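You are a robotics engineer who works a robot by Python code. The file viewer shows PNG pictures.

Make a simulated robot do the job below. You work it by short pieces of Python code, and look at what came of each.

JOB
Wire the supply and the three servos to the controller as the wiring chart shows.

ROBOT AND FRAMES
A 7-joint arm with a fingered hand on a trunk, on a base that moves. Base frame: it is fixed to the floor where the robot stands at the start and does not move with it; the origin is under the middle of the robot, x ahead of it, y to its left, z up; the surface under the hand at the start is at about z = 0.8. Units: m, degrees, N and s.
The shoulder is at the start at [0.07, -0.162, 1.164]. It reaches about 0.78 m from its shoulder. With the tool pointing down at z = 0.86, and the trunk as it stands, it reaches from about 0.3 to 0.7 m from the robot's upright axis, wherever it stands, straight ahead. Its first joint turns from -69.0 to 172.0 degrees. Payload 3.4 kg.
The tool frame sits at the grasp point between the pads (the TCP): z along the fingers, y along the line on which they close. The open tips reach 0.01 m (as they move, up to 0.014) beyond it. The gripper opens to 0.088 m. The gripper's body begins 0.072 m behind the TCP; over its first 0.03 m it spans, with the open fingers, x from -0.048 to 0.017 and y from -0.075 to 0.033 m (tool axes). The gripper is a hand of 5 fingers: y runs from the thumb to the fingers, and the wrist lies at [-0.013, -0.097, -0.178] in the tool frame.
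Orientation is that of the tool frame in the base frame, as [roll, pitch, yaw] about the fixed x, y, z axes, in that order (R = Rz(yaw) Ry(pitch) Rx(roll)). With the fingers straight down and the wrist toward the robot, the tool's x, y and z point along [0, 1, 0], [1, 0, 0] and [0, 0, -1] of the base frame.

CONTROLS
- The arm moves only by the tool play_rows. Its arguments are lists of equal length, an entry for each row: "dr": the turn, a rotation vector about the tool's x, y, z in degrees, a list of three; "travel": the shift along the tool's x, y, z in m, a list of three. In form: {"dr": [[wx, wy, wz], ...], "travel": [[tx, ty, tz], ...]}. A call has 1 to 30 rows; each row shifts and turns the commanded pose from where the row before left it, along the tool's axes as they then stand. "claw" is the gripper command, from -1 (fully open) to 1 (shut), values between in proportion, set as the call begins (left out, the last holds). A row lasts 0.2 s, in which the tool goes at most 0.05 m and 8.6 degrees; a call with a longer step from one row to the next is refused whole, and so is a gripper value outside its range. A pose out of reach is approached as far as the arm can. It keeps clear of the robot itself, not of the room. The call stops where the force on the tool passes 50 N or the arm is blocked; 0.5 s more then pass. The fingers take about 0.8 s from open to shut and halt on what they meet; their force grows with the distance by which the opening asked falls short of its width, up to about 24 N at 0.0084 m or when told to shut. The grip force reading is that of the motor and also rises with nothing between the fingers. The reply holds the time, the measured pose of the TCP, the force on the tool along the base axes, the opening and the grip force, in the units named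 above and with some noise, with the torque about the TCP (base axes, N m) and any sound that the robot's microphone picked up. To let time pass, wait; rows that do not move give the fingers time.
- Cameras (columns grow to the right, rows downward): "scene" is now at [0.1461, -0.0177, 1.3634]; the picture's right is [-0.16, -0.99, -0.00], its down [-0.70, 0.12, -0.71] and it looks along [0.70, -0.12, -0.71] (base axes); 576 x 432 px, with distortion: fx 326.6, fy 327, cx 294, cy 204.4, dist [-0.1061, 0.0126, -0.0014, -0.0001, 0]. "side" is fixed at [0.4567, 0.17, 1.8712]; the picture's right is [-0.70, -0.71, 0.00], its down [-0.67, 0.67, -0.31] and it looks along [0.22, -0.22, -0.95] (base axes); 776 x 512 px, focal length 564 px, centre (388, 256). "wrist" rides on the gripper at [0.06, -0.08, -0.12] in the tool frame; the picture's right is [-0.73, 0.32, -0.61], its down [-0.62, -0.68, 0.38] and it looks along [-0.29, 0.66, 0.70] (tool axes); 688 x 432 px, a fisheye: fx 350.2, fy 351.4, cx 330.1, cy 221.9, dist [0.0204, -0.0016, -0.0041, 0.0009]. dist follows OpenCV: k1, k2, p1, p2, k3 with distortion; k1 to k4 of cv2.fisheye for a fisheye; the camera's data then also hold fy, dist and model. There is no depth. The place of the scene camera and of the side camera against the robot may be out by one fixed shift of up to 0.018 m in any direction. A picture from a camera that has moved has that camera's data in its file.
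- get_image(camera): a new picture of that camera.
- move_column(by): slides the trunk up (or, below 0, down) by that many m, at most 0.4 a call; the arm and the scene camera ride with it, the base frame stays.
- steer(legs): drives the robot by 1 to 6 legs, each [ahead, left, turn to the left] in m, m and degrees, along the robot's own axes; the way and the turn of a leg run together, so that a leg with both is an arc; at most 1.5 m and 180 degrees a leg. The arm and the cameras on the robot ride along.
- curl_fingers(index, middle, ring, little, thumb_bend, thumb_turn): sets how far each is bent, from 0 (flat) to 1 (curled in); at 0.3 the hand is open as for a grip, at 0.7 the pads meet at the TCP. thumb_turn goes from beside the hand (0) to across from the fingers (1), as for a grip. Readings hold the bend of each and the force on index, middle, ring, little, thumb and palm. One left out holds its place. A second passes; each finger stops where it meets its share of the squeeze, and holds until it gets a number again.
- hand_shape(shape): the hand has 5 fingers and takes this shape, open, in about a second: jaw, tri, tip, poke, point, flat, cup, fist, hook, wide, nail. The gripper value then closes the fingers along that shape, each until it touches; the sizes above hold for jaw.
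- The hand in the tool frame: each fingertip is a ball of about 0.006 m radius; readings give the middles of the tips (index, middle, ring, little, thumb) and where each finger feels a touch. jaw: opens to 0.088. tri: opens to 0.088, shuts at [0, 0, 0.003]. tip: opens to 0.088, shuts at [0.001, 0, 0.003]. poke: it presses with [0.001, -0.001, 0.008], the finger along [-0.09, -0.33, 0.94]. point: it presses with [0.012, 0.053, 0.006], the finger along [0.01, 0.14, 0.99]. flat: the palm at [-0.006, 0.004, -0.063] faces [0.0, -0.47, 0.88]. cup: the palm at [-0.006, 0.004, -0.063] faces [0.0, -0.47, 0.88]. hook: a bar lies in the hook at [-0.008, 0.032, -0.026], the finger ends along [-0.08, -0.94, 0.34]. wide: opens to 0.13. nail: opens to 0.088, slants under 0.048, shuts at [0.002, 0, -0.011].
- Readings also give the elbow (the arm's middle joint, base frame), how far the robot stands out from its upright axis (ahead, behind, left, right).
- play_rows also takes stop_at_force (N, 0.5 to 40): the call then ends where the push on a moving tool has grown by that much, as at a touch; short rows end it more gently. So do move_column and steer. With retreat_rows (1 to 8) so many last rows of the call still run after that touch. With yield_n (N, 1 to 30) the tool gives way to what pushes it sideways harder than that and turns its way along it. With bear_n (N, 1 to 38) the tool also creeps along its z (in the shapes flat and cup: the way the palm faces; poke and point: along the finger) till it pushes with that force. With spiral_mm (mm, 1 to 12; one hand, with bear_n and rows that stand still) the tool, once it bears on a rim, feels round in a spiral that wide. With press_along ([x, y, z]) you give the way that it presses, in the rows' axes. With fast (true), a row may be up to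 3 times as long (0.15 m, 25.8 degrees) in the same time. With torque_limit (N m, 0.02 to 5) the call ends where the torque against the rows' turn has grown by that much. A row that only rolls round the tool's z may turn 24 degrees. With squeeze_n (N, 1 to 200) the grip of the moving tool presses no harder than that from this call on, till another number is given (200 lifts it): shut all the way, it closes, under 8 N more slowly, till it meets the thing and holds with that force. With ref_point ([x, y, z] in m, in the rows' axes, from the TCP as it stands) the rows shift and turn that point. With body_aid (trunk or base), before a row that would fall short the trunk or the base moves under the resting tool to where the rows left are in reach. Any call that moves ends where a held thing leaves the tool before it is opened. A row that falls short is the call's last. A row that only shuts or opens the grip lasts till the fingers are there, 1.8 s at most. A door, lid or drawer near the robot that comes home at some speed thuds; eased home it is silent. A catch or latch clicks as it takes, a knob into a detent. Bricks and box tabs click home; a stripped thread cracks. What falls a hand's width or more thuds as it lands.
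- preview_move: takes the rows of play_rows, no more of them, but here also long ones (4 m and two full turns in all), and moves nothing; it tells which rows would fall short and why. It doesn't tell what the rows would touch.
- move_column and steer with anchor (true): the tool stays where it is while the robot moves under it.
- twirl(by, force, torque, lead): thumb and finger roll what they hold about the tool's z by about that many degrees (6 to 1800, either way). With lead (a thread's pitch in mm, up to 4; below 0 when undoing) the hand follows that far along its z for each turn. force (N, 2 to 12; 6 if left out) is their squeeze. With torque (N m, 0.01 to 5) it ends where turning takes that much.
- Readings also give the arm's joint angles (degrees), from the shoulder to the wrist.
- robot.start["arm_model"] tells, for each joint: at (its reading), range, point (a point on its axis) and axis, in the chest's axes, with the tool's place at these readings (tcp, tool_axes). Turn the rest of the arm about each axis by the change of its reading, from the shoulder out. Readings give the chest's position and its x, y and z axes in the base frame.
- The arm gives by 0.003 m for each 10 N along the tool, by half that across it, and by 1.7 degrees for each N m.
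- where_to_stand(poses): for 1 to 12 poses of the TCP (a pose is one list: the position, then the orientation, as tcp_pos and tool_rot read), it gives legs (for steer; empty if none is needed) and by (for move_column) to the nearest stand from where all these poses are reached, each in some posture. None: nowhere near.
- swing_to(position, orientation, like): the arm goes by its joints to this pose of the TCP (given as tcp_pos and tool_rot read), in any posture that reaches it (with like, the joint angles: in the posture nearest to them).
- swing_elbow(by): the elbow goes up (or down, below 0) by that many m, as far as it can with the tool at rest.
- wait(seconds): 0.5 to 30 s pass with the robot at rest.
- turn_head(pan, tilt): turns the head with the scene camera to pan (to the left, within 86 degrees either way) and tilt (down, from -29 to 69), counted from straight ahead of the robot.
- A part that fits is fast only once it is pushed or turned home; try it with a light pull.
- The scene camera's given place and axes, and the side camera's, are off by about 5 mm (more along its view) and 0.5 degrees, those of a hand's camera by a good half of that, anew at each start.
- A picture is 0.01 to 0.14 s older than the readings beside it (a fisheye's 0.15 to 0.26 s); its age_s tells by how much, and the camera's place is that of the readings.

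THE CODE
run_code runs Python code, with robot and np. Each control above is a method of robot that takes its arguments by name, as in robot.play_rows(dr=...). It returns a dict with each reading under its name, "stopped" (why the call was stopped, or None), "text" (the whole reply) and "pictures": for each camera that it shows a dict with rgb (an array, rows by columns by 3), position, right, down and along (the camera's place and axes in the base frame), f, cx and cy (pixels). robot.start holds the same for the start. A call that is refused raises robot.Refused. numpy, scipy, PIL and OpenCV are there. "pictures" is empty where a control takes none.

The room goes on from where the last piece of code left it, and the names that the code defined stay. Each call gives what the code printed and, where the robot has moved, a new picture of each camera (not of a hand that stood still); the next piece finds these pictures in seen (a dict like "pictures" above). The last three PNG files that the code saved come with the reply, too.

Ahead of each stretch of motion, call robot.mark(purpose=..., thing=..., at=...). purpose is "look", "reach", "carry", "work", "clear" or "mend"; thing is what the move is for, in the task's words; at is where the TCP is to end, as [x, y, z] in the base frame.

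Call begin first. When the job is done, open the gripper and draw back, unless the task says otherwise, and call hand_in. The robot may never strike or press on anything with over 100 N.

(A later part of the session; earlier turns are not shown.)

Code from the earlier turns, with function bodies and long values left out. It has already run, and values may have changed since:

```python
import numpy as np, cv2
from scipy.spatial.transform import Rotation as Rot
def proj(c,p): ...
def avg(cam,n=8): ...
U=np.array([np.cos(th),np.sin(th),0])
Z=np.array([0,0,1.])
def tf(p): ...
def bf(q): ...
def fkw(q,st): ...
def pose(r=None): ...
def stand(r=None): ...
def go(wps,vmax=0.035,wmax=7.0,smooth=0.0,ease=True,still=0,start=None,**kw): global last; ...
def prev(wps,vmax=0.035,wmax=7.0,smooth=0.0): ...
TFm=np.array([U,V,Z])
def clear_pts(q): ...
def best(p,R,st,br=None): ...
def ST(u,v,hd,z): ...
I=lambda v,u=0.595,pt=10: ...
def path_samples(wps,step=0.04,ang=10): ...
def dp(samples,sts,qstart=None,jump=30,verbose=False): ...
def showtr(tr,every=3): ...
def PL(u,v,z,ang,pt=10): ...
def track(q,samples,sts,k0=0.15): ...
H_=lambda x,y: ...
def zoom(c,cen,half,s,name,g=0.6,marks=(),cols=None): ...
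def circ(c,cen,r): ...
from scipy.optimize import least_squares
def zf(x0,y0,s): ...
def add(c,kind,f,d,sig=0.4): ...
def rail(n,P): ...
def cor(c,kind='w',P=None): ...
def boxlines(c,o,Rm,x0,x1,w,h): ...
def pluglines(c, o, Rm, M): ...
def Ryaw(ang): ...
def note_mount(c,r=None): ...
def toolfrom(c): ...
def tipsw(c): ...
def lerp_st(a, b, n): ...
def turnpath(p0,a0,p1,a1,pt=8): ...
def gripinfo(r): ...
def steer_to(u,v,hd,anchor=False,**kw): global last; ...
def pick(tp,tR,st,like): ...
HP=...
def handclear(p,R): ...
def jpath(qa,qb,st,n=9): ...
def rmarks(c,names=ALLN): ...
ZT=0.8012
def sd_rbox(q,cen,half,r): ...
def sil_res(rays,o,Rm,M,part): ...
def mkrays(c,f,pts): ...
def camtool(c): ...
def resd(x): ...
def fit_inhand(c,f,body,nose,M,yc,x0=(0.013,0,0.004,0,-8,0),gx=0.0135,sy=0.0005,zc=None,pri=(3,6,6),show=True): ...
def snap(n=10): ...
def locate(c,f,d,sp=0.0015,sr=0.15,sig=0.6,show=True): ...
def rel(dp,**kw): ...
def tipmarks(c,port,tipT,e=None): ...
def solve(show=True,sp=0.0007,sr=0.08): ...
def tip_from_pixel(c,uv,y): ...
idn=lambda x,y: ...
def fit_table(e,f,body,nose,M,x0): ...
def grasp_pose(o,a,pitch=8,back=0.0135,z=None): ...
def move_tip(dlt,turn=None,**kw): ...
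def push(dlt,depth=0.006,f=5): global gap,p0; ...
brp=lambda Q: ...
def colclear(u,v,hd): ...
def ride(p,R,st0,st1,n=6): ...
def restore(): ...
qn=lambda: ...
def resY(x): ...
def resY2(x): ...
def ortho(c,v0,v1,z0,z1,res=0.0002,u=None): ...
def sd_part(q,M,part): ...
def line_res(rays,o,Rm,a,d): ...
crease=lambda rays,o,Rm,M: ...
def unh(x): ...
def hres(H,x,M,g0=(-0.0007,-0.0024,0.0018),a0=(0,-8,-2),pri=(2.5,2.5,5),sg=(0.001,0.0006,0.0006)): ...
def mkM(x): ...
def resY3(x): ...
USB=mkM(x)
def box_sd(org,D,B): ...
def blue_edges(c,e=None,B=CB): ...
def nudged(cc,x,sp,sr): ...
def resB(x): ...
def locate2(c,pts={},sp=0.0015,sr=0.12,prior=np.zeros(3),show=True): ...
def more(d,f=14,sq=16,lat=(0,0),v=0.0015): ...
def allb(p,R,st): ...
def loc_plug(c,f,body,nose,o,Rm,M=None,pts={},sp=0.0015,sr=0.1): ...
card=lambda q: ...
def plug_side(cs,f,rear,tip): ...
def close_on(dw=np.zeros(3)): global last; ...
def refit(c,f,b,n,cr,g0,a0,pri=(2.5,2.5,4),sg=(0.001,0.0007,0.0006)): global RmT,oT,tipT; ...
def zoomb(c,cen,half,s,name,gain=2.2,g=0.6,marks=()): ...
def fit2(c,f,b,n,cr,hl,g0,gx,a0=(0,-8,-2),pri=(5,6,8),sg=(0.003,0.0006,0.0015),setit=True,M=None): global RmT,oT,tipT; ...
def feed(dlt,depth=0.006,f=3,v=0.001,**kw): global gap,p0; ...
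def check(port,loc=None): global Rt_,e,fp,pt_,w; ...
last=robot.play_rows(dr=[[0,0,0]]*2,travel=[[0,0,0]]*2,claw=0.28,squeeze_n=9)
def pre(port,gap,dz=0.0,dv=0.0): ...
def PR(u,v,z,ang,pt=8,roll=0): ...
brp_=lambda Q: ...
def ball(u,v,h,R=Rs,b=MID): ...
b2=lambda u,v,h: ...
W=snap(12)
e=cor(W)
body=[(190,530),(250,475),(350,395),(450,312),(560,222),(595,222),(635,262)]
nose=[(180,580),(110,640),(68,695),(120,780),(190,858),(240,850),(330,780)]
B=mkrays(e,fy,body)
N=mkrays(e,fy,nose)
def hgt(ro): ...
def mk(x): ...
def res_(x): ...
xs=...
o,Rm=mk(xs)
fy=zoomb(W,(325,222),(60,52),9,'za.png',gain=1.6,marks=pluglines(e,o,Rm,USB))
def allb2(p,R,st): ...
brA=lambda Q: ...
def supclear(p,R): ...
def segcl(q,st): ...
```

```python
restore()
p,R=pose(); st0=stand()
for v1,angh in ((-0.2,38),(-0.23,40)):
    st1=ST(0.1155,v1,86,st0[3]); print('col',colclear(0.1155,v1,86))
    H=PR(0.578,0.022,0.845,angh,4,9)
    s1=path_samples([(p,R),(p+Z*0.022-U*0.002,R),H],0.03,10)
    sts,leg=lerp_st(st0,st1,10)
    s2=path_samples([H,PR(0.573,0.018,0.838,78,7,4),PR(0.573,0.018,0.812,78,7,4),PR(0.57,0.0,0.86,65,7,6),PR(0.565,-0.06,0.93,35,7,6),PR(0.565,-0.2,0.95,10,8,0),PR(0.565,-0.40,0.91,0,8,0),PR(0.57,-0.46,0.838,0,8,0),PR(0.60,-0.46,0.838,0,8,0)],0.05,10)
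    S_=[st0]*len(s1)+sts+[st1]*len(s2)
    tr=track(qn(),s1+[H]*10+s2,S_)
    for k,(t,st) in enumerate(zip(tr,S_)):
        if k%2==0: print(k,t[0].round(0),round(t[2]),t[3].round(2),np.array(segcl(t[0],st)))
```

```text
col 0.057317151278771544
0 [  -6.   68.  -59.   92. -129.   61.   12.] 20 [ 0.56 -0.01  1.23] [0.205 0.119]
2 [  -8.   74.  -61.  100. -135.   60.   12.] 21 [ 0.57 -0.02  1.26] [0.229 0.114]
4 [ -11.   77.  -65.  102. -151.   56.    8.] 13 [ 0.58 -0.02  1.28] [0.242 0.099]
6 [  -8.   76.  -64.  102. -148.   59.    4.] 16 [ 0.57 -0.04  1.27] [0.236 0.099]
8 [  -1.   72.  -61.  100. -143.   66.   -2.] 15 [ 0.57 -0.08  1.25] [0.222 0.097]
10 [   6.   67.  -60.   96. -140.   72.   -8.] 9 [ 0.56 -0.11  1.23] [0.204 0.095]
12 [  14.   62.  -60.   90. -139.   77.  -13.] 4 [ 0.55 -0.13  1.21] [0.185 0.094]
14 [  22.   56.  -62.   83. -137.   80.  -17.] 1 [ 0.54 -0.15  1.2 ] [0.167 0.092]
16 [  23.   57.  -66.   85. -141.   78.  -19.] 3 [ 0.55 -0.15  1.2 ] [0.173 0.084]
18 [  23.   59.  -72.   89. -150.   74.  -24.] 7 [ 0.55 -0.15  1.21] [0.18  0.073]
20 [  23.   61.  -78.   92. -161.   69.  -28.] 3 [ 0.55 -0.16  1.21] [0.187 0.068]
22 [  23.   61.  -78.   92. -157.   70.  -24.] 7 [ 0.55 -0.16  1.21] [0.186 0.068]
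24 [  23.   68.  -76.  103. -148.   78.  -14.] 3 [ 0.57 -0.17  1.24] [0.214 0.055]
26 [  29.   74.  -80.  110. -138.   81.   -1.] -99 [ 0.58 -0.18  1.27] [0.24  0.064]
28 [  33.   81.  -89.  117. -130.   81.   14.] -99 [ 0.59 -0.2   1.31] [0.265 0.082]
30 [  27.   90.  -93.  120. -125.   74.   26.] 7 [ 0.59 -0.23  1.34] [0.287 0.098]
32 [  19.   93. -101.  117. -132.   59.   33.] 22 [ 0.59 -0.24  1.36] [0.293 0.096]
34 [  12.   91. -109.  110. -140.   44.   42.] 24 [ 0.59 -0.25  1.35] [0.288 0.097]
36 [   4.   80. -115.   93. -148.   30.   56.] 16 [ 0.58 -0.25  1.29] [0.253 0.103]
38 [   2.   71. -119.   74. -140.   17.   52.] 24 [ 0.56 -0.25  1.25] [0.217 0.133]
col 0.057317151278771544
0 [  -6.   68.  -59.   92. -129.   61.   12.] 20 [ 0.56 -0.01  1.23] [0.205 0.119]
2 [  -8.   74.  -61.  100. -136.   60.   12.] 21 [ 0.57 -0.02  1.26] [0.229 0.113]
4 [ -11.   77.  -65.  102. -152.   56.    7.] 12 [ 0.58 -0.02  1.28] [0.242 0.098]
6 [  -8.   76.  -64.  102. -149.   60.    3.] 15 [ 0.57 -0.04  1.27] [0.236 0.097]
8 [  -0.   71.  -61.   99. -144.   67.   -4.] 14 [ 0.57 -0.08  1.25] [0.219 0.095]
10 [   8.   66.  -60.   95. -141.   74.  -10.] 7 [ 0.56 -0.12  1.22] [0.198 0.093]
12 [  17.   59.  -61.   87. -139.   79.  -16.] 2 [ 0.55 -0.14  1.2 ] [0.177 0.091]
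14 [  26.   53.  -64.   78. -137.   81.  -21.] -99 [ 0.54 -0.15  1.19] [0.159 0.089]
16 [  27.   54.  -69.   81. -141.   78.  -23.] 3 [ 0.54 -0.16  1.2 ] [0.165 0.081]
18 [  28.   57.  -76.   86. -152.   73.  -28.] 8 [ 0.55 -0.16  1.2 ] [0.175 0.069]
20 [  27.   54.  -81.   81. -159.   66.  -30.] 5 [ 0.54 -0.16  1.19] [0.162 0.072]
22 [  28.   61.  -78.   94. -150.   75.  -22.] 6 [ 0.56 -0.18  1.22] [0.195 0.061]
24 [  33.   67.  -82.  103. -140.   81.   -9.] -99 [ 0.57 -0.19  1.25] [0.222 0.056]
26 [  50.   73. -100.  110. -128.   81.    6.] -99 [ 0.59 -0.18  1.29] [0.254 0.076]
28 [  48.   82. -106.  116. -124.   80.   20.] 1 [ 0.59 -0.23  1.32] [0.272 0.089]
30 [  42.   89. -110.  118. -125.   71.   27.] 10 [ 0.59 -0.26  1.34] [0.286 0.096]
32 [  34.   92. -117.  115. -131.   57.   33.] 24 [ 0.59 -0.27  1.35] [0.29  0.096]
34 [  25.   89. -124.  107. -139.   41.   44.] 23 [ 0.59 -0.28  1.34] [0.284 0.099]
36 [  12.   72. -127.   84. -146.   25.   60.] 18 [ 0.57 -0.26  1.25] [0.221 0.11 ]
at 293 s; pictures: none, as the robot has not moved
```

```python
restore()
for v1,angh,zc in ((-0.19,42,1.37),(-0.19,42,1.32),(-0.19,42,1.42)):
    st1=ST(0.1155,v1,86,zc); print('---',v1,zc)
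    H=PR(0.570,0.028,0.85,angh,0,16)
    s1=path_samples([(p,R),(p+Z*0.022-U*0.002,R),H],0.03,10)
    sts,leg=lerp_st(st0,st1,10)
    s2=path_samples([H,PR(0.573,0.019,0.838,76,5,6),PR(0.573,0.018,0.812,76,7,4),PR(0.573,0.02,0.84,68,4,10),PR(0.575,0.0,0.89,48,2,16),PR(0.57,-0.07,0.94,22,3,14),PR(0.565,-0.2,0.95,5,8,4),PR(0.565,-0.40,0.91,0,8,0)],0.05,10)
    S_=[st0]*len(s1)+sts+[st1]*len(s2)
    tr=track(qn(),s1+[H]*10+s2,S_)
    for k,(t,st,ps) in enumerate(zip(tr,S_,s1+[H]*10+s2)):
        if k%2==0 or 17<k<28: print(k,t[0].round(0),round(t[2]),t[3].round(2),np.array(segcl(t[0],st)),tf(ps[0])[2].round(3))
```

```text
--- -0.19 1.37
0 [  -6.   68.  -59.   92. -129.   61.   12.] 20 [ 0.56 -0.01  1.23] [0.205 0.119] 0.814
2 [  -8.   75.  -61.  100. -133.   59.   11.] 22 [ 0.57 -0.02  1.26] [0.231 0.117] 0.839
4 [ -11.   79.  -63.  102. -143.   50.    4.] 21 [ 0.58 -0.02  1.28] [0.248 0.11 ] 0.846
6 [ -13.   81.  -65.  103. -148.   46.    1.] 16 [ 0.58 -0.02  1.29] [0.256 0.109] 0.85
8 [  -7.   78.  -62.  102. -142.   53.   -7.] 22 [ 0.58 -0.06  1.28] [0.245 0.108] 0.85
10 [   0.   74.  -60.   99. -137.   60.  -13.] 21 [ 0.57 -0.1   1.26] [0.23  0.107] 0.85
12 [   7.   69.  -58.   95. -134.   66.  -18.] 15 [ 0.57 -0.12  1.24] [0.211 0.106] 0.85
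14 [  14.   63.  -58.   90. -133.   72.  -23.] 9 [ 0.56 -0.15  1.22] [0.192 0.105] 0.85
16 [  18.   60.  -59.   86. -132.   74.  -25.] 7 [ 0.55 -0.15  1.21] [0.183 0.104] 0.85
18 [  19.   61.  -65.   90. -145.   72.  -28.] 9 [ 0.55 -0.16  1.21] [0.185 0.084] 0.844
19 [  19.   61.  -68.   91. -151.   70.  -30.] 11 [ 0.55 -0.16  1.21] [0.185 0.077] 0.841
20 [  18.   62.  -71.   92. -158.   69.  -32.] 6 [ 0.55 -0.16  1.21] [0.186 0.072] 0.838
21 [  17.   57.  -73.   86. -163.   67.  -28.] 1 [ 0.54 -0.16  1.19] [0.164 0.072] 0.812
22 [  19.   60.  -72.   89. -156.   67.  -29.] 8 [ 0.55 -0.16  1.2 ] [0.178 0.077] 0.826
23 [  20.   62.  -71.   91. -149.   68.  -30.] 13 [ 0.56 -0.16  1.22] [0.19  0.082] 0.84
24 [  20.   65.  -69.   94. -144.   69.  -27.] 12 [ 0.56 -0.16  1.23] [0.204 0.084] 0.857
25 [  20.   68.  -68.   97. -138.   70.  -24.] 11 [ 0.57 -0.17  1.25] [0.217 0.09 ] 0.873
26 [  20.   72.  -67.  100. -133.   70.  -20.] 11 [ 0.58 -0.18  1.26] [0.23  0.101] 0.89
27 [  18.   76.  -66.  105. -130.   72.  -11.] 9 [ 0.58 -0.19  1.28] [0.245 0.104] 0.907
28 [  17.   80.  -66.  110. -126.   72.   -2.] 9 [ 0.59 -0.2   1.3 ] [0.259 0.11 ] 0.923
30 [  12.   88.  -69.  117. -123.   70.   14.] 11 [ 0.59 -0.22  1.34] [0.282 0.115] 0.943
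32 [   6.   93.  -75.  120. -124.   65.   30.] 16 [ 0.59 -0.22  1.36] [0.296 0.109] 0.95
34 [  -2.   94.  -83.  116. -133.   52.   36.] 28 [ 0.59 -0.23  1.36] [0.297 0.102] 0.934
36 [  -8.   91.  -92.  109. -142.   41.   45.] 22 [ 0.59 -0.24  1.35] [0.289 0.099] 0.918
--- -0.19 1.32
0 [  -6.   68.  -59.   92. -129.   61.   12.] 20 [ 0.56 -0.01  1.23] [0.205 0.119] 0.814
2 [  -8.   75.  -61.  100. -133.   59.   11.] 22 [ 0.57 -0.02  1.26] [0.231 0.117] 0.839
4 [ -11.   79.  -63.  102. -143.   50.    4.] 21 [ 0.58 -0.02  1.28] [0.248 0.11 ] 0.846
6 [ -13.   81.  -65.  103. -148.   46.    1.] 16 [ 0.58 -0.02  1.29] [0.256 0.109] 0.85
8 [  -7.   80.  -62.  104. -141.   53.   -6.] 23 [ 0.58 -0.06  1.28] [0.242 0.108] 0.85
10 [  -0.   78.  -59.  104. -136.   61.  -12.] 20 [ 0.58 -0.1   1.26] [0.224 0.107] 0.85
12 [   6.   74.  -56.  102. -132.   69.  -17.] 12 [ 0.58 -0.13  1.23] [0.202 0.107] 0.85
14 [  14.   69.  -55.   99. -130.   76.  -21.] 5 [ 0.57 -0.16  1.2 ] [0.178 0.106] 0.85
16 [  19.   67.  -56.   97. -129.   79.  -23.] 2 [ 0.57 -0.17  1.19] [0.167 0.106] 0.85
18 [  19.   68.  -62.  101. -141.   77.  -28.] 4 [ 0.57 -0.17  1.19] [0.169 0.086] 0.844
19 [  19.   68.  -65.  102. -148.   76.  -30.] 5 [ 0.57 -0.17  1.19] [0.17  0.079] 0.841
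20 [  19.   68.  -68.  104. -155.   75.  -33.] 6 [ 0.57 -0.17  1.19] [0.17  0.075] 0.838
21 [  17.   65.  -70.   99. -160.   73.  -29.] 4 [ 0.56 -0.17  1.17] [0.153 0.079] 0.812
22 [  19.   67.  -69.  101. -153.   74.  -30.] 7 [ 0.57 -0.17  1.19] [0.164 0.08 ] 0.826
23 [  20.   69.  -67.  102. -146.   74.  -31.] 7 [ 0.57 -0.17  1.2 ] [0.174 0.083] 0.84
24 [  21.   72.  -66.  105. -141.   75.  -27.] 6 [ 0.58 -0.18  1.21] [0.185 0.084] 0.857
25 [  21.   75.  -65.  107. -135.   75.  -23.] 6 [ 0.58 -0.18  1.23] [0.196 0.09 ] 0.873
26 [  21.   78.  -64.  109. -129.   75.  -20.] 6 [ 0.59 -0.19  1.24] [0.207 0.101] 0.89
27 [  20.   83.  -63.  114. -125.   76.  -11.] 5 [ 0.59 -0.2   1.26] [0.22  0.104] 0.907
28 [  19.   87.  -64.  118. -121.   75.   -2.] 6 [ 0.59 -0.21  1.29] [0.233 0.11 ] 0.923
30 [  15.   96.  -68.  125. -118.   72.   14.] 9 [ 0.59 -0.22  1.33] [0.254 0.115] 0.943
32 [  10.  102.  -76.  128. -121.   66.   28.] 15 [ 0.59 -0.23  1.36] [0.266 0.109] 0.95
34 [   3.  103.  -88.  125. -131.   53.   35.] 19 [ 0.59 -0.23  1.36] [0.268 0.102] 0.934
36 [  -1.  100.  -99.  118. -143.   41.   45.] 21 [ 0.59 -0.24  1.35] [0.262 0.099] 0.918
--- -0.19 1.42
0 [  -6.   68.  -59.   92. -129.   61.   12.] 20 [ 0.56 -0.01  1.23] [0.205 0.119] 0.814
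2 [  -8.   75.  -61.  100. -133.   59.   11.] 22 [ 0.57 -0.02  1.26] [0.231 0.117] 0.839
4 [ -11.   79.  -63.  102. -143.   50.    4.] 21 [ 0.58 -0.02  1.28] [0.248 0.11 ] 0.846
6 [ -13.   81.  -65.  103. -148.   46.    1.] 16 [ 0.58 -0.02  1.29] [0.256 0.109] 0.85
8 [  -6.   76.  -62.   99. -142.   52.   -7.] 22 [ 0.58 -0.06  1.28] [0.247 0.108] 0.85
10 [   1.   70.  -60.   94. -138.   58.  -14.] 23 [ 0.57 -0.09  1.26] [0.233 0.107] 0.85
12 [   8.   63.  -60.   87. -136.   63.  -20.] 18 [ 0.55 -0.12  1.25] [0.216 0.105] 0.85
14 [  15.   56.  -60.   78. -135.   67.  -25.] 14 [ 0.54 -0.13  1.23] [0.197 0.103] 0.85
16 [  19.   53.  -61.   73. -134.   67.  -28.] 14 [ 0.53 -0.14  1.23] [0.189 0.101] 0.85
18 [  19.   54.  -68.   77. -147.   65.  -30.] 16 [ 0.53 -0.14  1.23] [0.19  0.082] 0.844
19 [  19.   54.  -71.   78. -153.   63.  -31.] 11 [ 0.53 -0.14  1.23] [0.19  0.074] 0.841
20 [  18.   54.  -74.   79. -160.   62.  -32.] 4 [ 0.53 -0.15  1.23] [0.19  0.069] 0.838
21 [  19.   49.  -77.   71. -164.   59.  -27.] -99 [ 0.52 -0.14  1.21] [0.166 0.064] 0.812
22 [  20.   52.  -77.   75. -157.   60.  -28.] 7 [ 0.53 -0.14  1.23] [0.183 0.071] 0.826
23 [  22.   55.  -76.   78. -151.   61.  -30.] 13 [ 0.54 -0.14  1.24] [0.198 0.079] 0.84
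24 [  22.   58.  -75.   82. -145.   62.  -27.] 19 [ 0.55 -0.15  1.25] [0.215 0.084] 0.857
25 [  21.   62.  -73.   86. -140.   64.  -24.] 17 [ 0.56 -0.15  1.26] [0.232 0.09 ] 0.873
26 [  21.   65.  -72.   89. -135.   64.  -21.] 17 [ 0.56 -0.16  1.28] [0.247 0.101] 0.89
27 [  19.   69.  -71.   95. -132.   67.  -12.] 14 [ 0.57 -0.17  1.3 ] [0.263 0.104] 0.907
28 [  17.   73.  -70.  100. -129.   68.   -3.] 13 [ 0.58 -0.19  1.31] [0.279 0.11 ] 0.923
30 [  12.   80.  -72.  107. -127.   67.   14.] 14 [ 0.58 -0.21  1.34] [0.304 0.115] 0.943
32 [   5.   84.  -76.  110. -127.   64.   29.] 17 [ 0.59 -0.22  1.36] [0.303 0.109] 0.95
34 [  -3.   85.  -82.  106. -133.   52.   35.] 29 [ 0.58 -0.23  1.36] [0.306 0.102] 0.934
36 [ -10.   82.  -88.   98. -139.   40.   41.] 25 [ 0.58 -0.24  1.35] [0.307 0.099] 0.918
at 293 s; pictures: none, as the robot has not moved
```

```python
restore()
p,R=pose(); H=PR(0.570,0.028,0.85,42,0,16)
robot.mark(purpose='reach',thing='second plug of the red lead',at=[float(x) for x in bf([0.573,0.018,0.812])])
go([(p-U*0.003+Z*0.008,R),(p-U*0.001+Z*0.024,R),H],vmax=0.012,wmax=6.5,smooth=0.5)
steer_to(0.1155,-0.21,86,anchor=True); print(tf(pose()[0]-H[0])*1e3)
W=snap(12); e=cor(W)
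cen=proj(e,bf([0.574,0.024,0.809])); print(cen)
fy=zoomb(W,cen,(52,50),10,'zb.png',gain=1.6,marks=pluglines(e,bf([0.5756,0.0328,ZT+0.00735]),Ryaw(83),USB))
```

```text
t 295.5 stop None tcp(uvz) [0.5701 0.0281 0.8502] x [ 0.7419  0.6704 -0.0087] z [-0.1877  0.1951 -0.9627]
  F(uvz) [-0.1 -0.1  0.1] T [-0.    0.03  0.01] w 0.0002 ff 6.0 [0.0, 0.0, 0.0, 0.1, 0.1, 0.1] q [-13.6, 80.9, -63.5, 102.4, -147.5, 46.1, 0.2] elb [ 0.5791 -0.0154  1.2972] chest [0.1181 0.0249 1.3697]
  > joints allow a turn about the tool's z of: [320.0, -10.0]
t 300.9 stop None tcp(uvz) [0.5726 0.0265 0.8499] x [ 0.7443  0.6678 -0.0017] z [-0.1831  0.2015 -0.9622]
  F(uvz) [-0.5 -0.3 -0.3] T [ 0.01 -0.01 -0.03] w 0.0002 ff 5.9 [0.1, 0.0, 0.0, 0.0, 0.1, 0.0] q [19.2, 57.0, -55.6, 83.1, -133.5, 77.0, -27.2] elb [ 0.547 -0.162  1.198] chest [ 0.1172 -0.2103  1.3709]
  base [ 0.1117 -0.2077] 86.0 stands out [0.438, 0.261, 0.261, 0.48]
[ 2.6341 -1.5267 -0.1   ]
[284.6725 284.4613]
zb.png origin 233 234 scale 10
at 302 s; pictures: scene, wrist, side, zb.png
```

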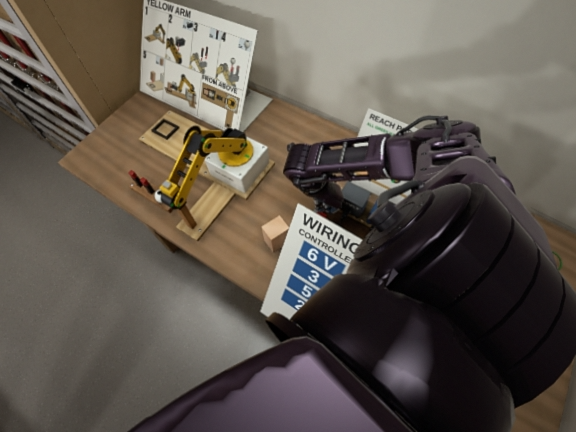

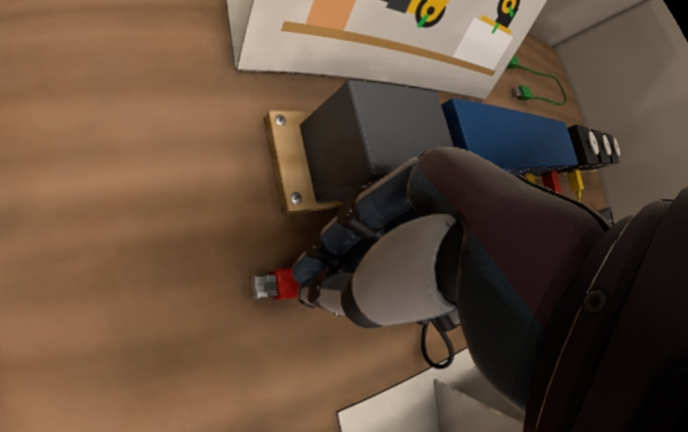

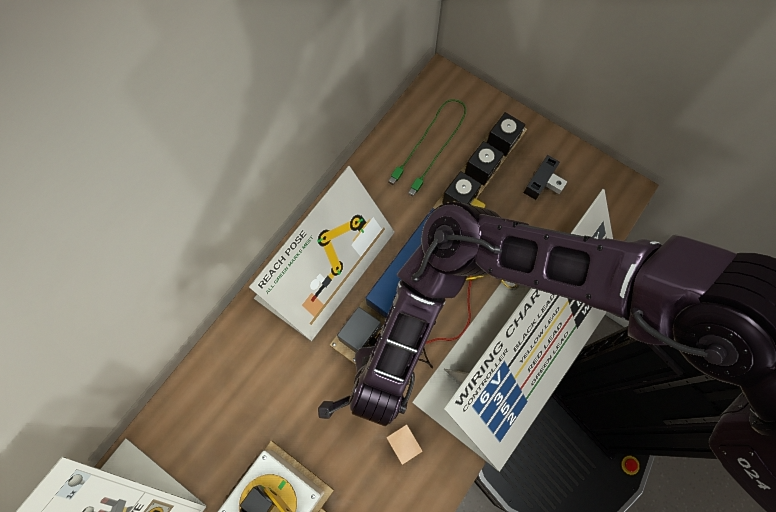

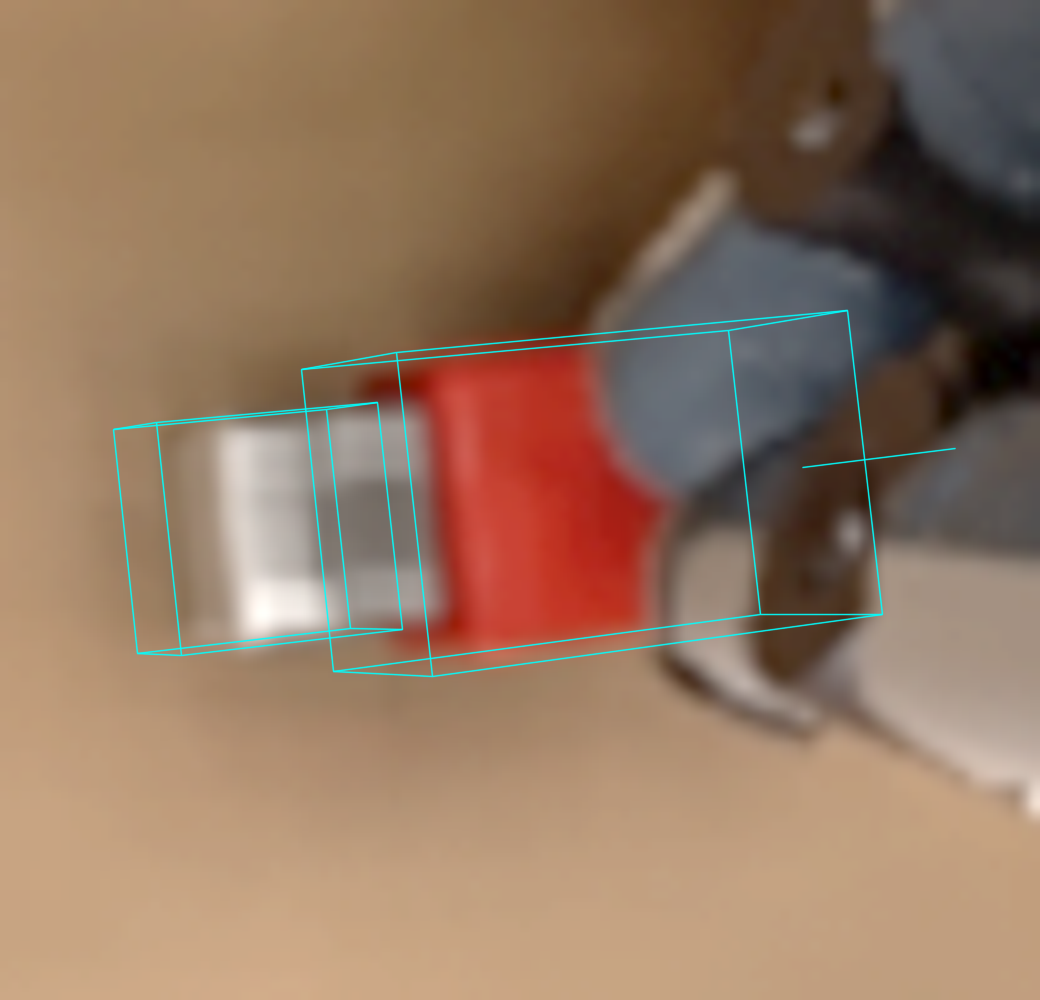

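```python
restore()
body=[(365,378),(450,362),(570,345),(400,652),(480,655),(630,632)]
nose=[(230,420),(330,408),(165,440),(178,560),(195,640),(260,645),(330,632)]
or1,ar1=fit_table(e,fy,body,nose,USB,(0.5756,0.031,83))
def gpose(o,a,ah,pt,ro,back=0.015,z=0.8088):
    R=PR(0,0,0,ah,pt,ro)[1]; g=o-back*Ryaw(a)[:,0]; g[2]=z; return g-R@np.array([0,-0.001,0.003]),R
G=gpose(or1,ar1,73,7,4,0.0148,0.809); Hh=(G[0]+Z*0.024,PR(0,0,0,73,6,5)[1]); print(tf(G[0]),supclear(*G))
r=prev([Hh,G],0.012,6.5)
if 'every row' in r['text']:
    go([Hh],vmax=0.012,wmax=6.5,claw=0.3,squeeze_n=9,still=2); gripinfo(last); print(segcl(qn(),stand()),tf(pose()[0]-Hh[0])*1e3)
    W=snap(12); e=cor(W); cen=proj(e,or1-0.008*Ryaw(ar1)[:,0])
    fy=zoomb(W,cen,(56,48),9,'zb.png',gain=1.6,marks=pluglines(e,or1,Ryaw(ar1),USB))
    cs=avg('side',4); fs=zoom(cs,(420,370),(100,90),5,'zs.png',g=0.7)
```

```text
front centre, angle [575.38  30.7   83.51] rms 1.7
[0.5748 0.0153 0.8119] (np.float64(0.015), np.float64(0.015), np.float64(0.002))
8 every row is in reach
fingertips at the last pose, as now bent (base frame): [[0.568, 0.119, 0.81], [0.564, 0.103, 0.808], [0.559, 0.084, 0.864], [0.557, 0.073, 0.867], [0.561, 0.112, 0.81]]
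t 306.3 stop None tcp(uvz) [0.5691 0.0124 0.8357] x [0.3041 0.9471 0.1028] z [-0.0467  0.1226 -0.9914]
  F(uvz) [-12.5  -3.7  -0.6] T [ 0.06 -0.28 -0.41] w 0.0279 ff 0.2 [0.0, 11.7, 0.1, 0.0, 0.0, 0.0] q [22.2, 59.0, -74.1, 90.4, -156.7, 72.2, -28.7] elb [ 0.5508 -0.1625  1.205 ] chest [ 0.1141 -0.211   1.3689]
  > mean force: [-9.34, -4.5, 0.95]
  > touch: [-, [-0.004, 0.0475, -0.0285], -, -, -]
  > joints allow a turn about the tool's z of: [360.0, -10.0]
306.3 idx [ 7.8 21.5  4. ] mid [-8.1 18.9  3.5] th [  0.4 -22.    3. ] yaw 9.3 [0.0, 11.7, 0.1, 0.0, 0.0, 0.0] [0.56, 0.58, 0.95, 0.96, 0.57, 1.0]
(np.float64(0.176), np.float64(0.065)) [-5.6228 -2.9307 -0.2006]
zb.png origin 217 238 scale 9
zs.png origin 320 280 scale 5
at 306 s; pictures: scene, wrist, side, zb.png, zs.png
```

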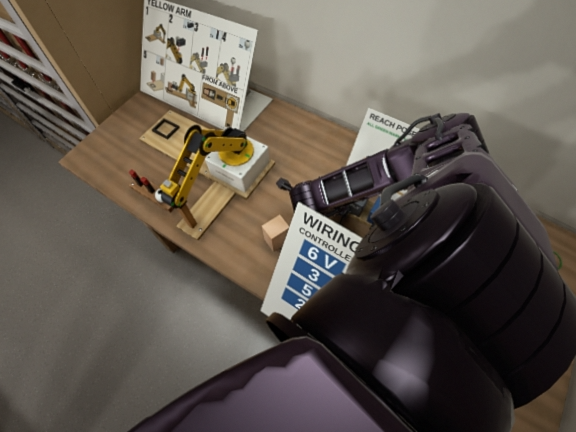

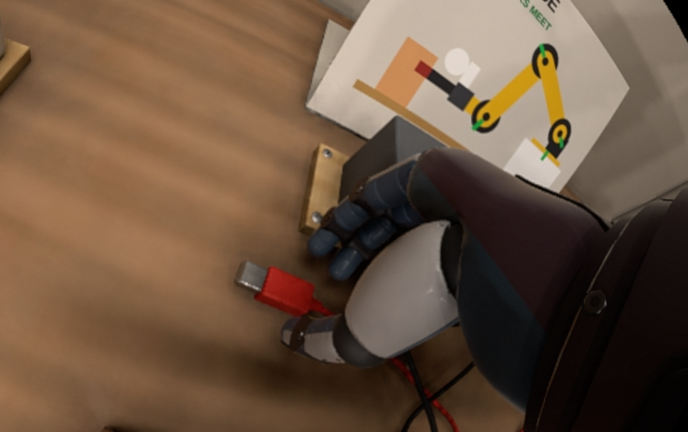

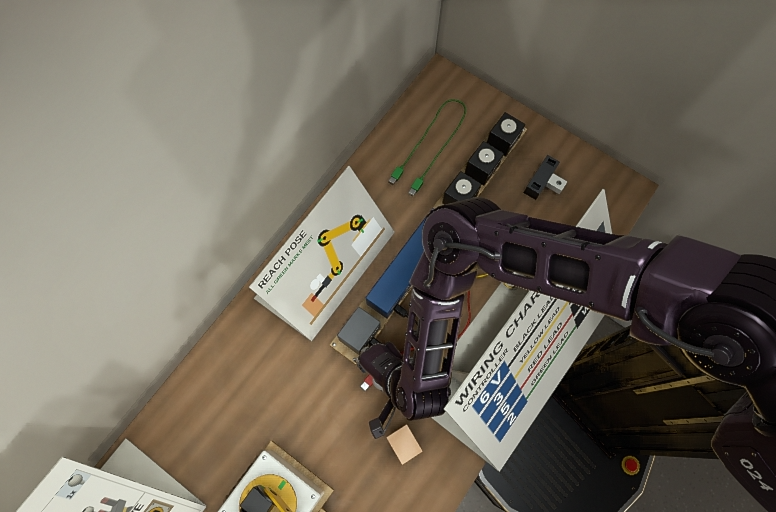

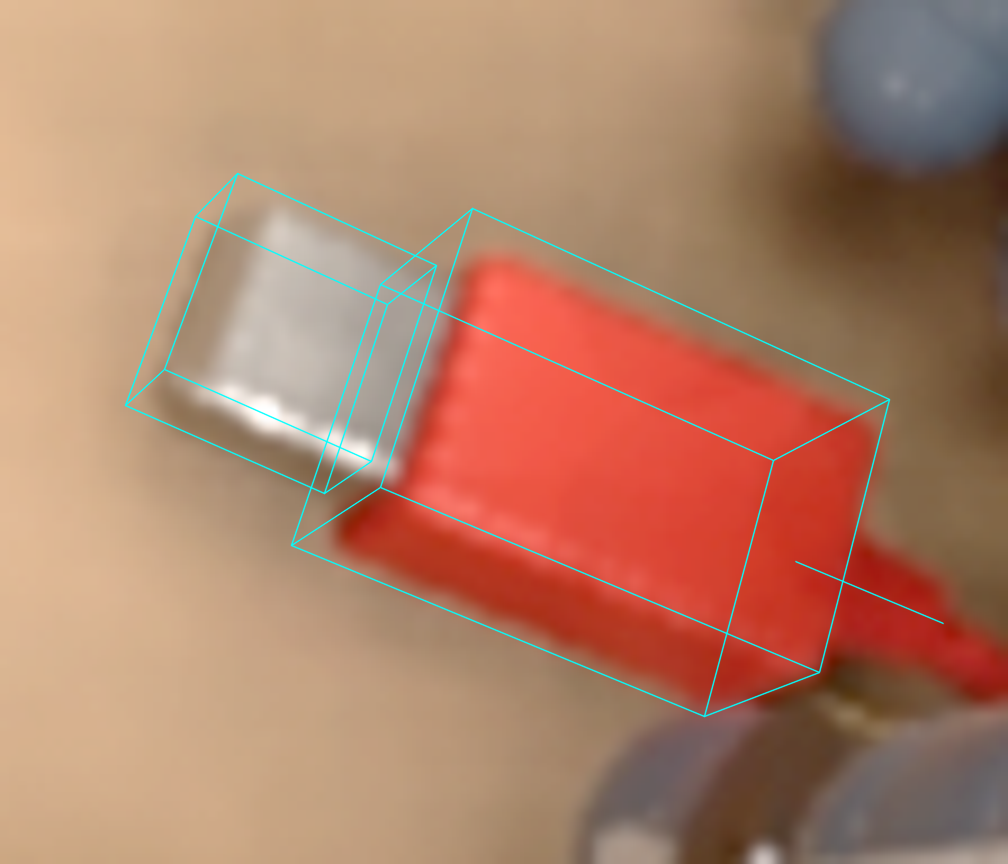

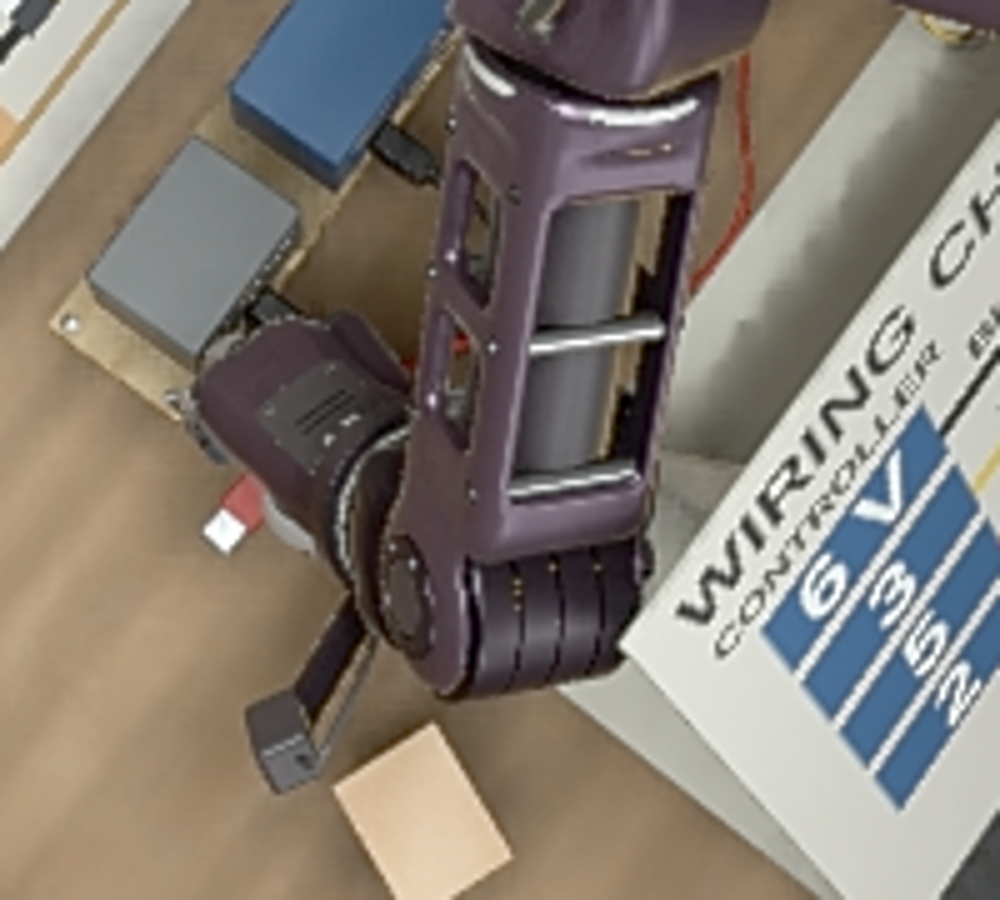

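```python
restore()
robot.mark(purpose='mend',thing='take the knuckle off the supply corner',at=[float(x) for x in bf([0.5655,0.0168,0.834])])
H2=PR(0.5655,0.0168,0.834,73,7,3.5)
go([H2],start=Hh,vmax=0.006,ease=False,claw=0.2,still=2); gripinfo(last); print(segcl(qn(),stand()),tf(pose()[0]-H2[0])*1e3)
W=snap(12); e=cor(W); cen=proj(e,or1-0.008*Ryaw(ar1)[:,0])
fy=zoomb(W,cen,(56,48),9,'zb.png',gain=1.6)
cs=avg('side',4); fs=zoom(cs,(420,370),(100,90),5,'zs.png',g=0.7)
cc=avg('scene',6); fc=zoom(cc,(315,205),(60,50),8,'zc.png',g=0.6)
```

```text
t 307.6 stop None tcp(uvz) [0.5645 0.0174 0.8326] x [0.2936 0.9484 0.1201] z [-0.0179  0.1311 -0.9912]
  F(uvz) [0.1 0.7 1.2] T [-0.02 -0.06  0.02] w 0.0357 ff 0.0 [0.1, 0.9, 0.0, 0.0, 0.0, 0.0] q [23.5, 57.7, -76.9, 90.6, -159.0, 73.7, -25.7] elb [ 0.5458 -0.1586  1.2016] chest [ 0.1162 -0.2099  1.3697]
  > mean force: [-2.8, -1.26, -0.83]
  > touch: [-, [-0.0049, 0.0524, -0.0297], -, -, -]
  > joints allow a turn about the tool's z of: [360.0, -10.0]
307.6 idx [ 6.8 23.3  3.6] mid [-6.6 27.   3.1] th [ -1.2 -24.    3.3] yaw -15.4 [0.1, 0.9, 0.0, 0.0, 0.0, 0.0] [0.54, 0.51, 0.95, 0.96, 0.56, 1.0]
(np.float64(0.173), np.float64(0.059)) [-0.9926  0.6015 -1.4   ]
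zb.png origin 228 232 scale 9
zs.png origin 320 280 scale 5
zc.png origin 255 155 scale 8
at 308 s; pictures: scene, wrist, side, zb.png, zs.png, zc.png
```

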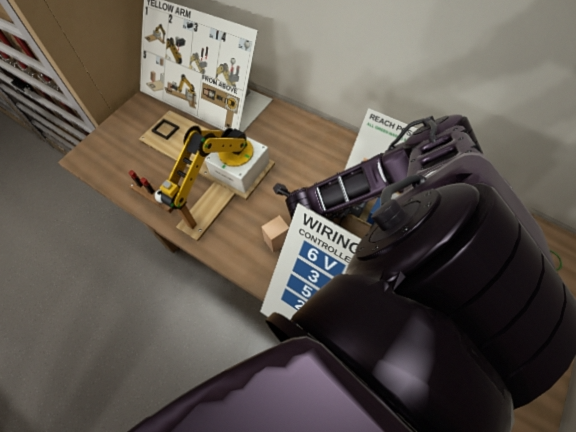

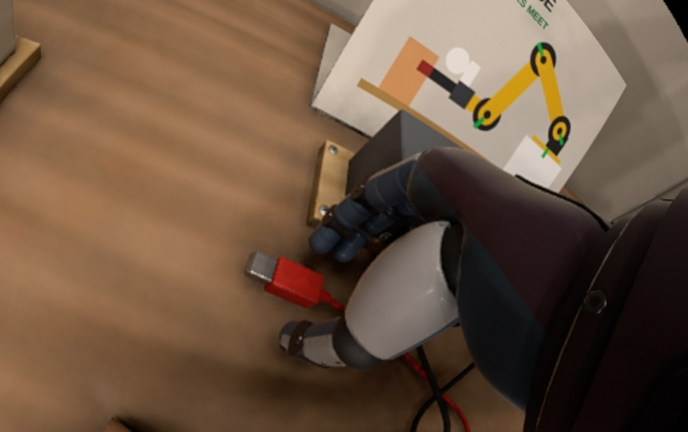

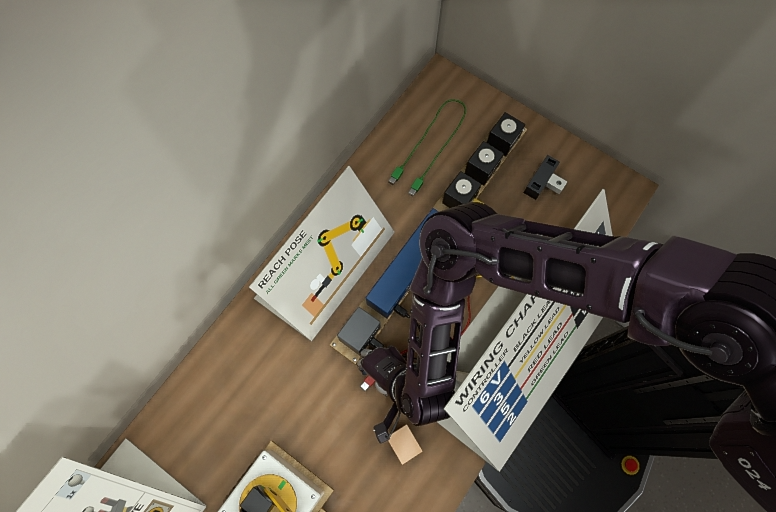

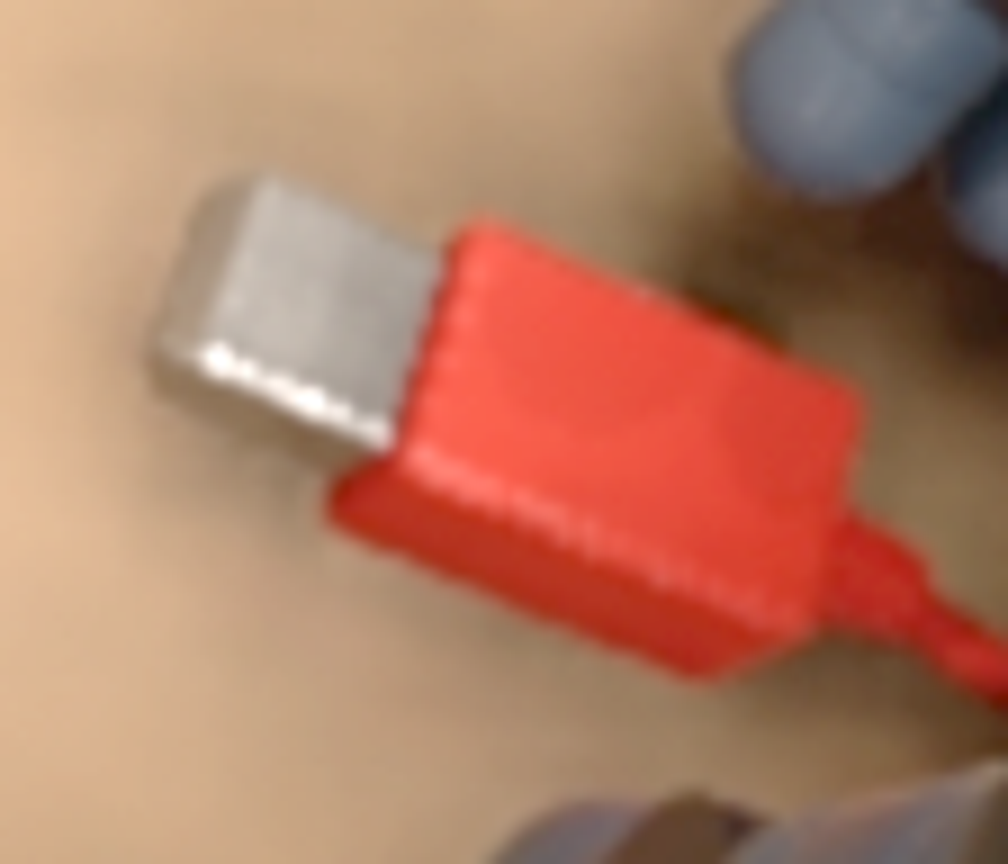

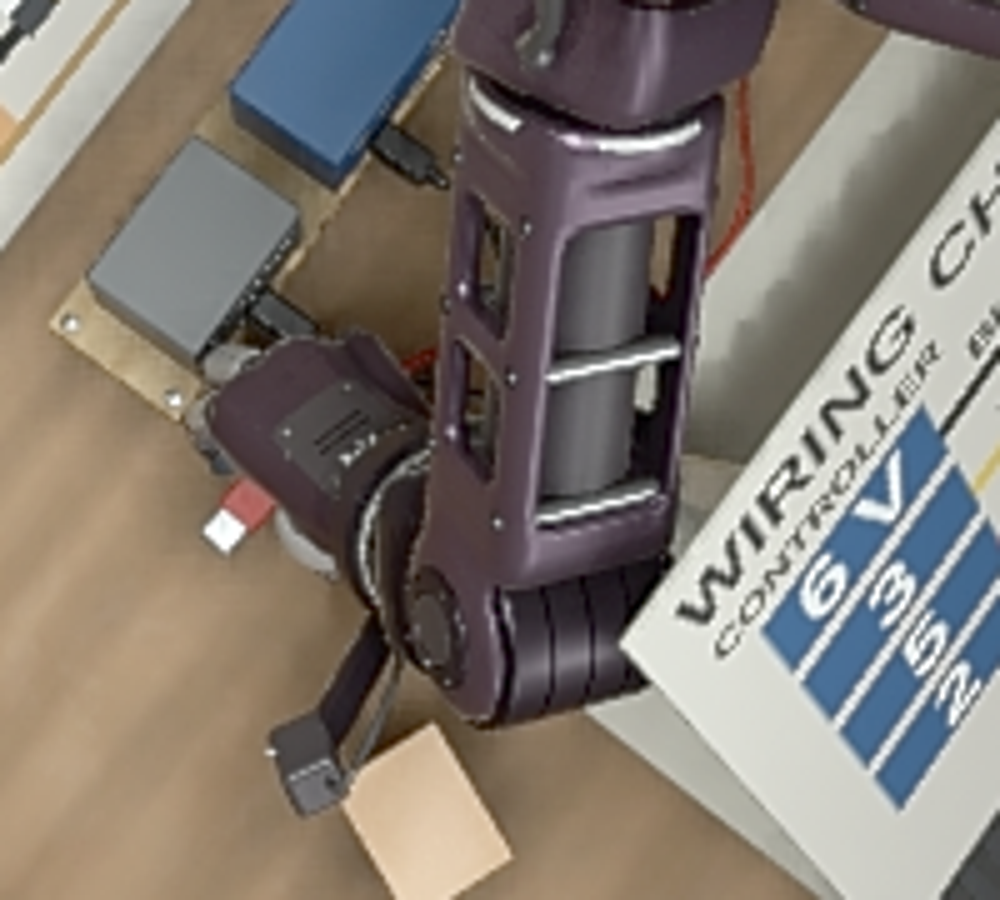

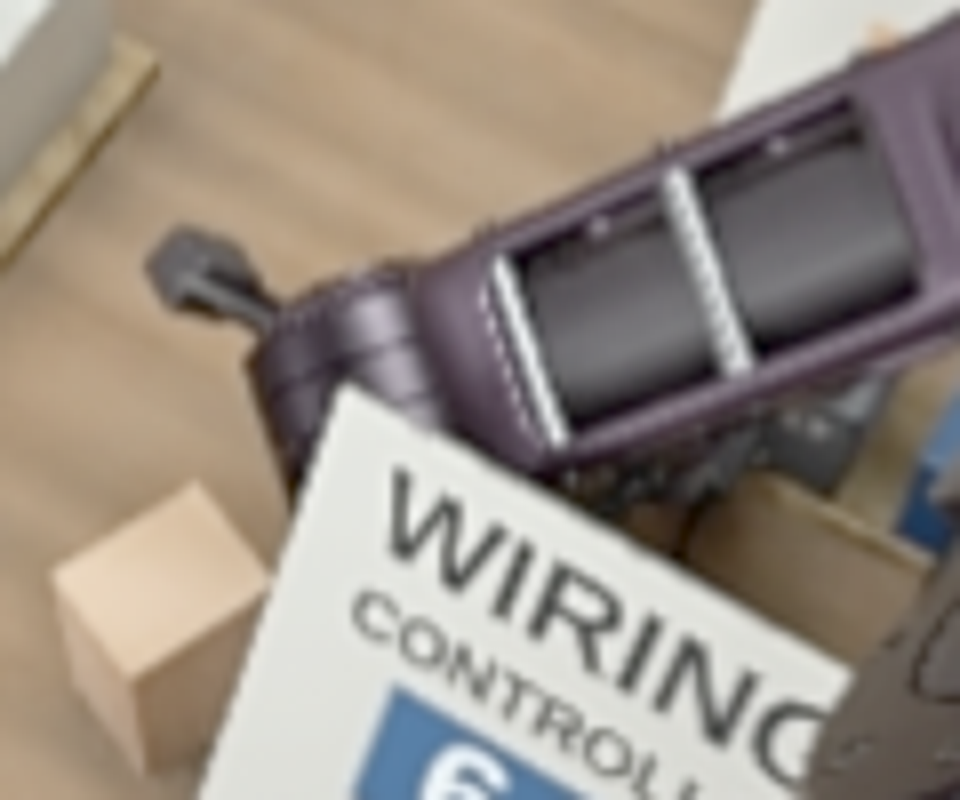

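```python
restore()
body=[(510,222),(640,282),(840,385),(866,420),(462,230),(326,508),(400,555),(550,620),(700,684),(790,652)]
nose=[(300,178),(420,240),(215,195),(170,295),(145,360),(220,420),(310,465)]
or1,ar1=fit_table(e,fy,body,nose,USB,(0.575,0.030,83))
pw,Rw=toolfrom(W); print(tf(pw),tf(pose()[0]))
for nm,t in (('idx',[0.0072,0.024,0.0035]),('mid',[-0.0068,0.0255,0.003]),('th',[0,-0.024,0.003])):
    q=Ryaw(ar1).T@(pw+Rw@np.array(t)-or1); print(nm,(q*1e3).round(1))
print('tcp',(Ryaw(ar1).T@(pw-or1)*1e3).round(1))
G2=PR(0.5655,0.0175,0.812,73,7,3.5)
tr=track(qn(),path_samples([pose(),G2],0.01),stand()); 
for t in tr: print(t[0].round(0),segcl(t[0],stand()))
r=prev([G2],0.005)
```

```text
front centre, angle [576.38  30.54  82.98] rms 0.84
[0.5657 0.0164 0.8339] [0.5645 0.0174 0.8326]
idx [-11.9 -15.9  21.4]
mid [-25.9 -14.9  20.1]
th [-10.8  32.6  23.7]
tcp [-15.3   8.9  25.4]
[  24.   58.  -78.   90. -159.   73.  -26.] (np.float64(0.173), np.float64(0.06))
[  24.   57.  -79.   88. -159.   72.  -25.] (np.float64(0.17), np.float64(0.062))
[  25.   56.  -80.   86. -159.   71.  -25.] (np.float64(0.166), np.float64(0.064))
[  25.   55.  -81.   85. -159.   69.  -25.] (np.float64(0.162), np.float64(0.066))
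6 every row is in reach
fingertips at the last pose, as now bent (base frame): [[0.578, 0.116, 0.809], [0.58, 0.101, 0.808], [0.548, 0.085, 0.858], [0.546, 0.075, 0.862], [0.531, 0.114, 0.812]]
at 308 s; pictures: scene, wrist, side
```

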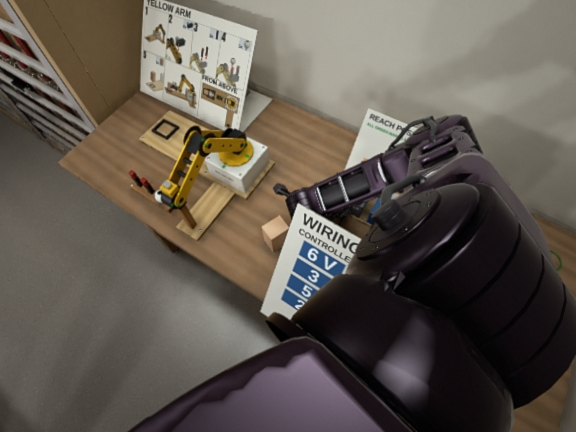

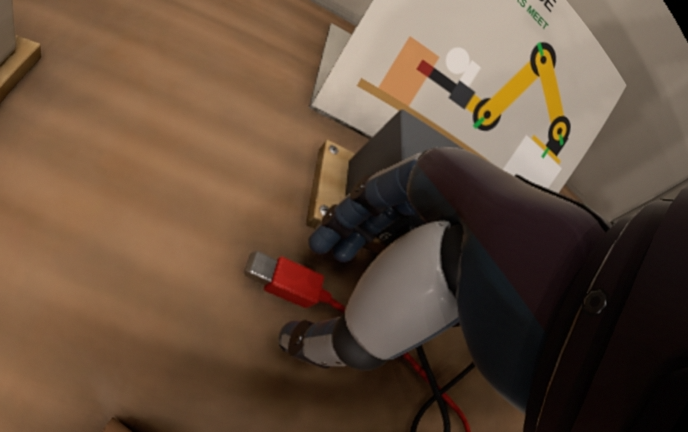

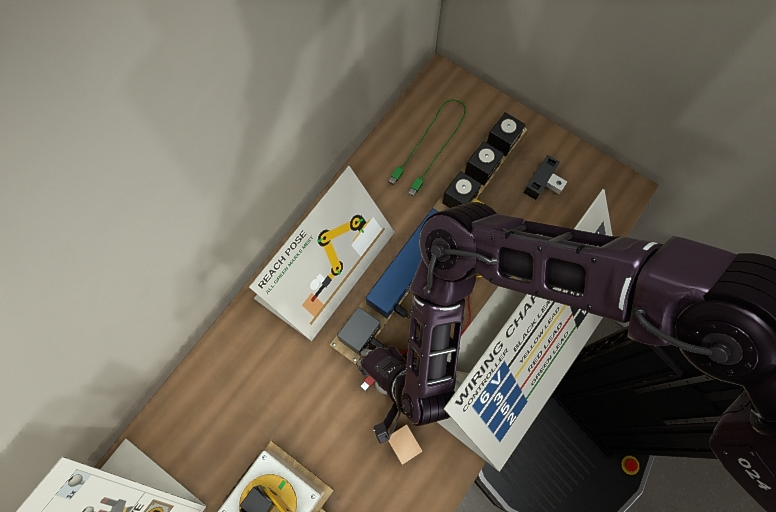

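```python
restore()
G2=PR(0.5657,0.0183,0.813,73,7,3.5)
robot.mark(purpose='reach',thing='second plug of the red lead',at=[float(x) for x in G2[0]])
go([G2],start=H2,vmax=0.005,ease=False,stop_at_force=3,still=2); gripinfo(last); print(segcl(qn(),stand()),tf(pose()[0]-G2[0])*1e3)
W=snap(10); e=cor(W); cen=proj(e,or1-0.008*Ryaw(ar1)[:,0])
fy=zoomb(W,cen,(56,48),9,'zb.png',gain=1.6,marks=pluglines(e,or1,Ryaw(ar1),USB))
cs=avg('side',4); fs=zoom(cs,(420,370),(100,90),5,'zs.png',g=0.7)
```

```text
t 309.3 stop None tcp(uvz) [0.5659 0.0192 0.813 ] x [0.2936 0.9486 0.1184] z [-0.02    0.1299 -0.9913]
  F(uvz) [-0.3 -0.   0.6] T [-0.02 -0.02  0.02] w 0.0336 ff 0.1 [0.0, 0.6, 0.0, 0.0, 0.0, 0.0] q [23.0, 54.5, -77.2, 84.7, -159.8, 70.8, -26.0] elb [ 0.5361 -0.1511  1.1871] chest [ 0.1164 -0.2101  1.3697]
  > mean force: [-0.02, 0.07, 0.75]
  > touch: [-, [-0.0105, 0.0232, 0.0098], -, -, -]
  > joints allow a turn about the tool's z of: [360.0, -10.0]
309.3 idx [ 6.8 23.3  3.6] mid [-6.4 24.3  3.6] th [ -1.2 -24.    3.3] yaw -4.3 [0.0, 0.6, 0.0, 0.0, 0.0, 0.0] [0.54, 0.54, 0.95, 0.96, 0.56, 1.0]
(np.float64(0.158), np.float64(0.064)) [0.2255 0.8901 0.    ]
zb.png origin 251 218 scale 9
zs.png origin 320 280 scale 5
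at 309 s; pictures: scene, wrist, side, zb.png, zs.png
```

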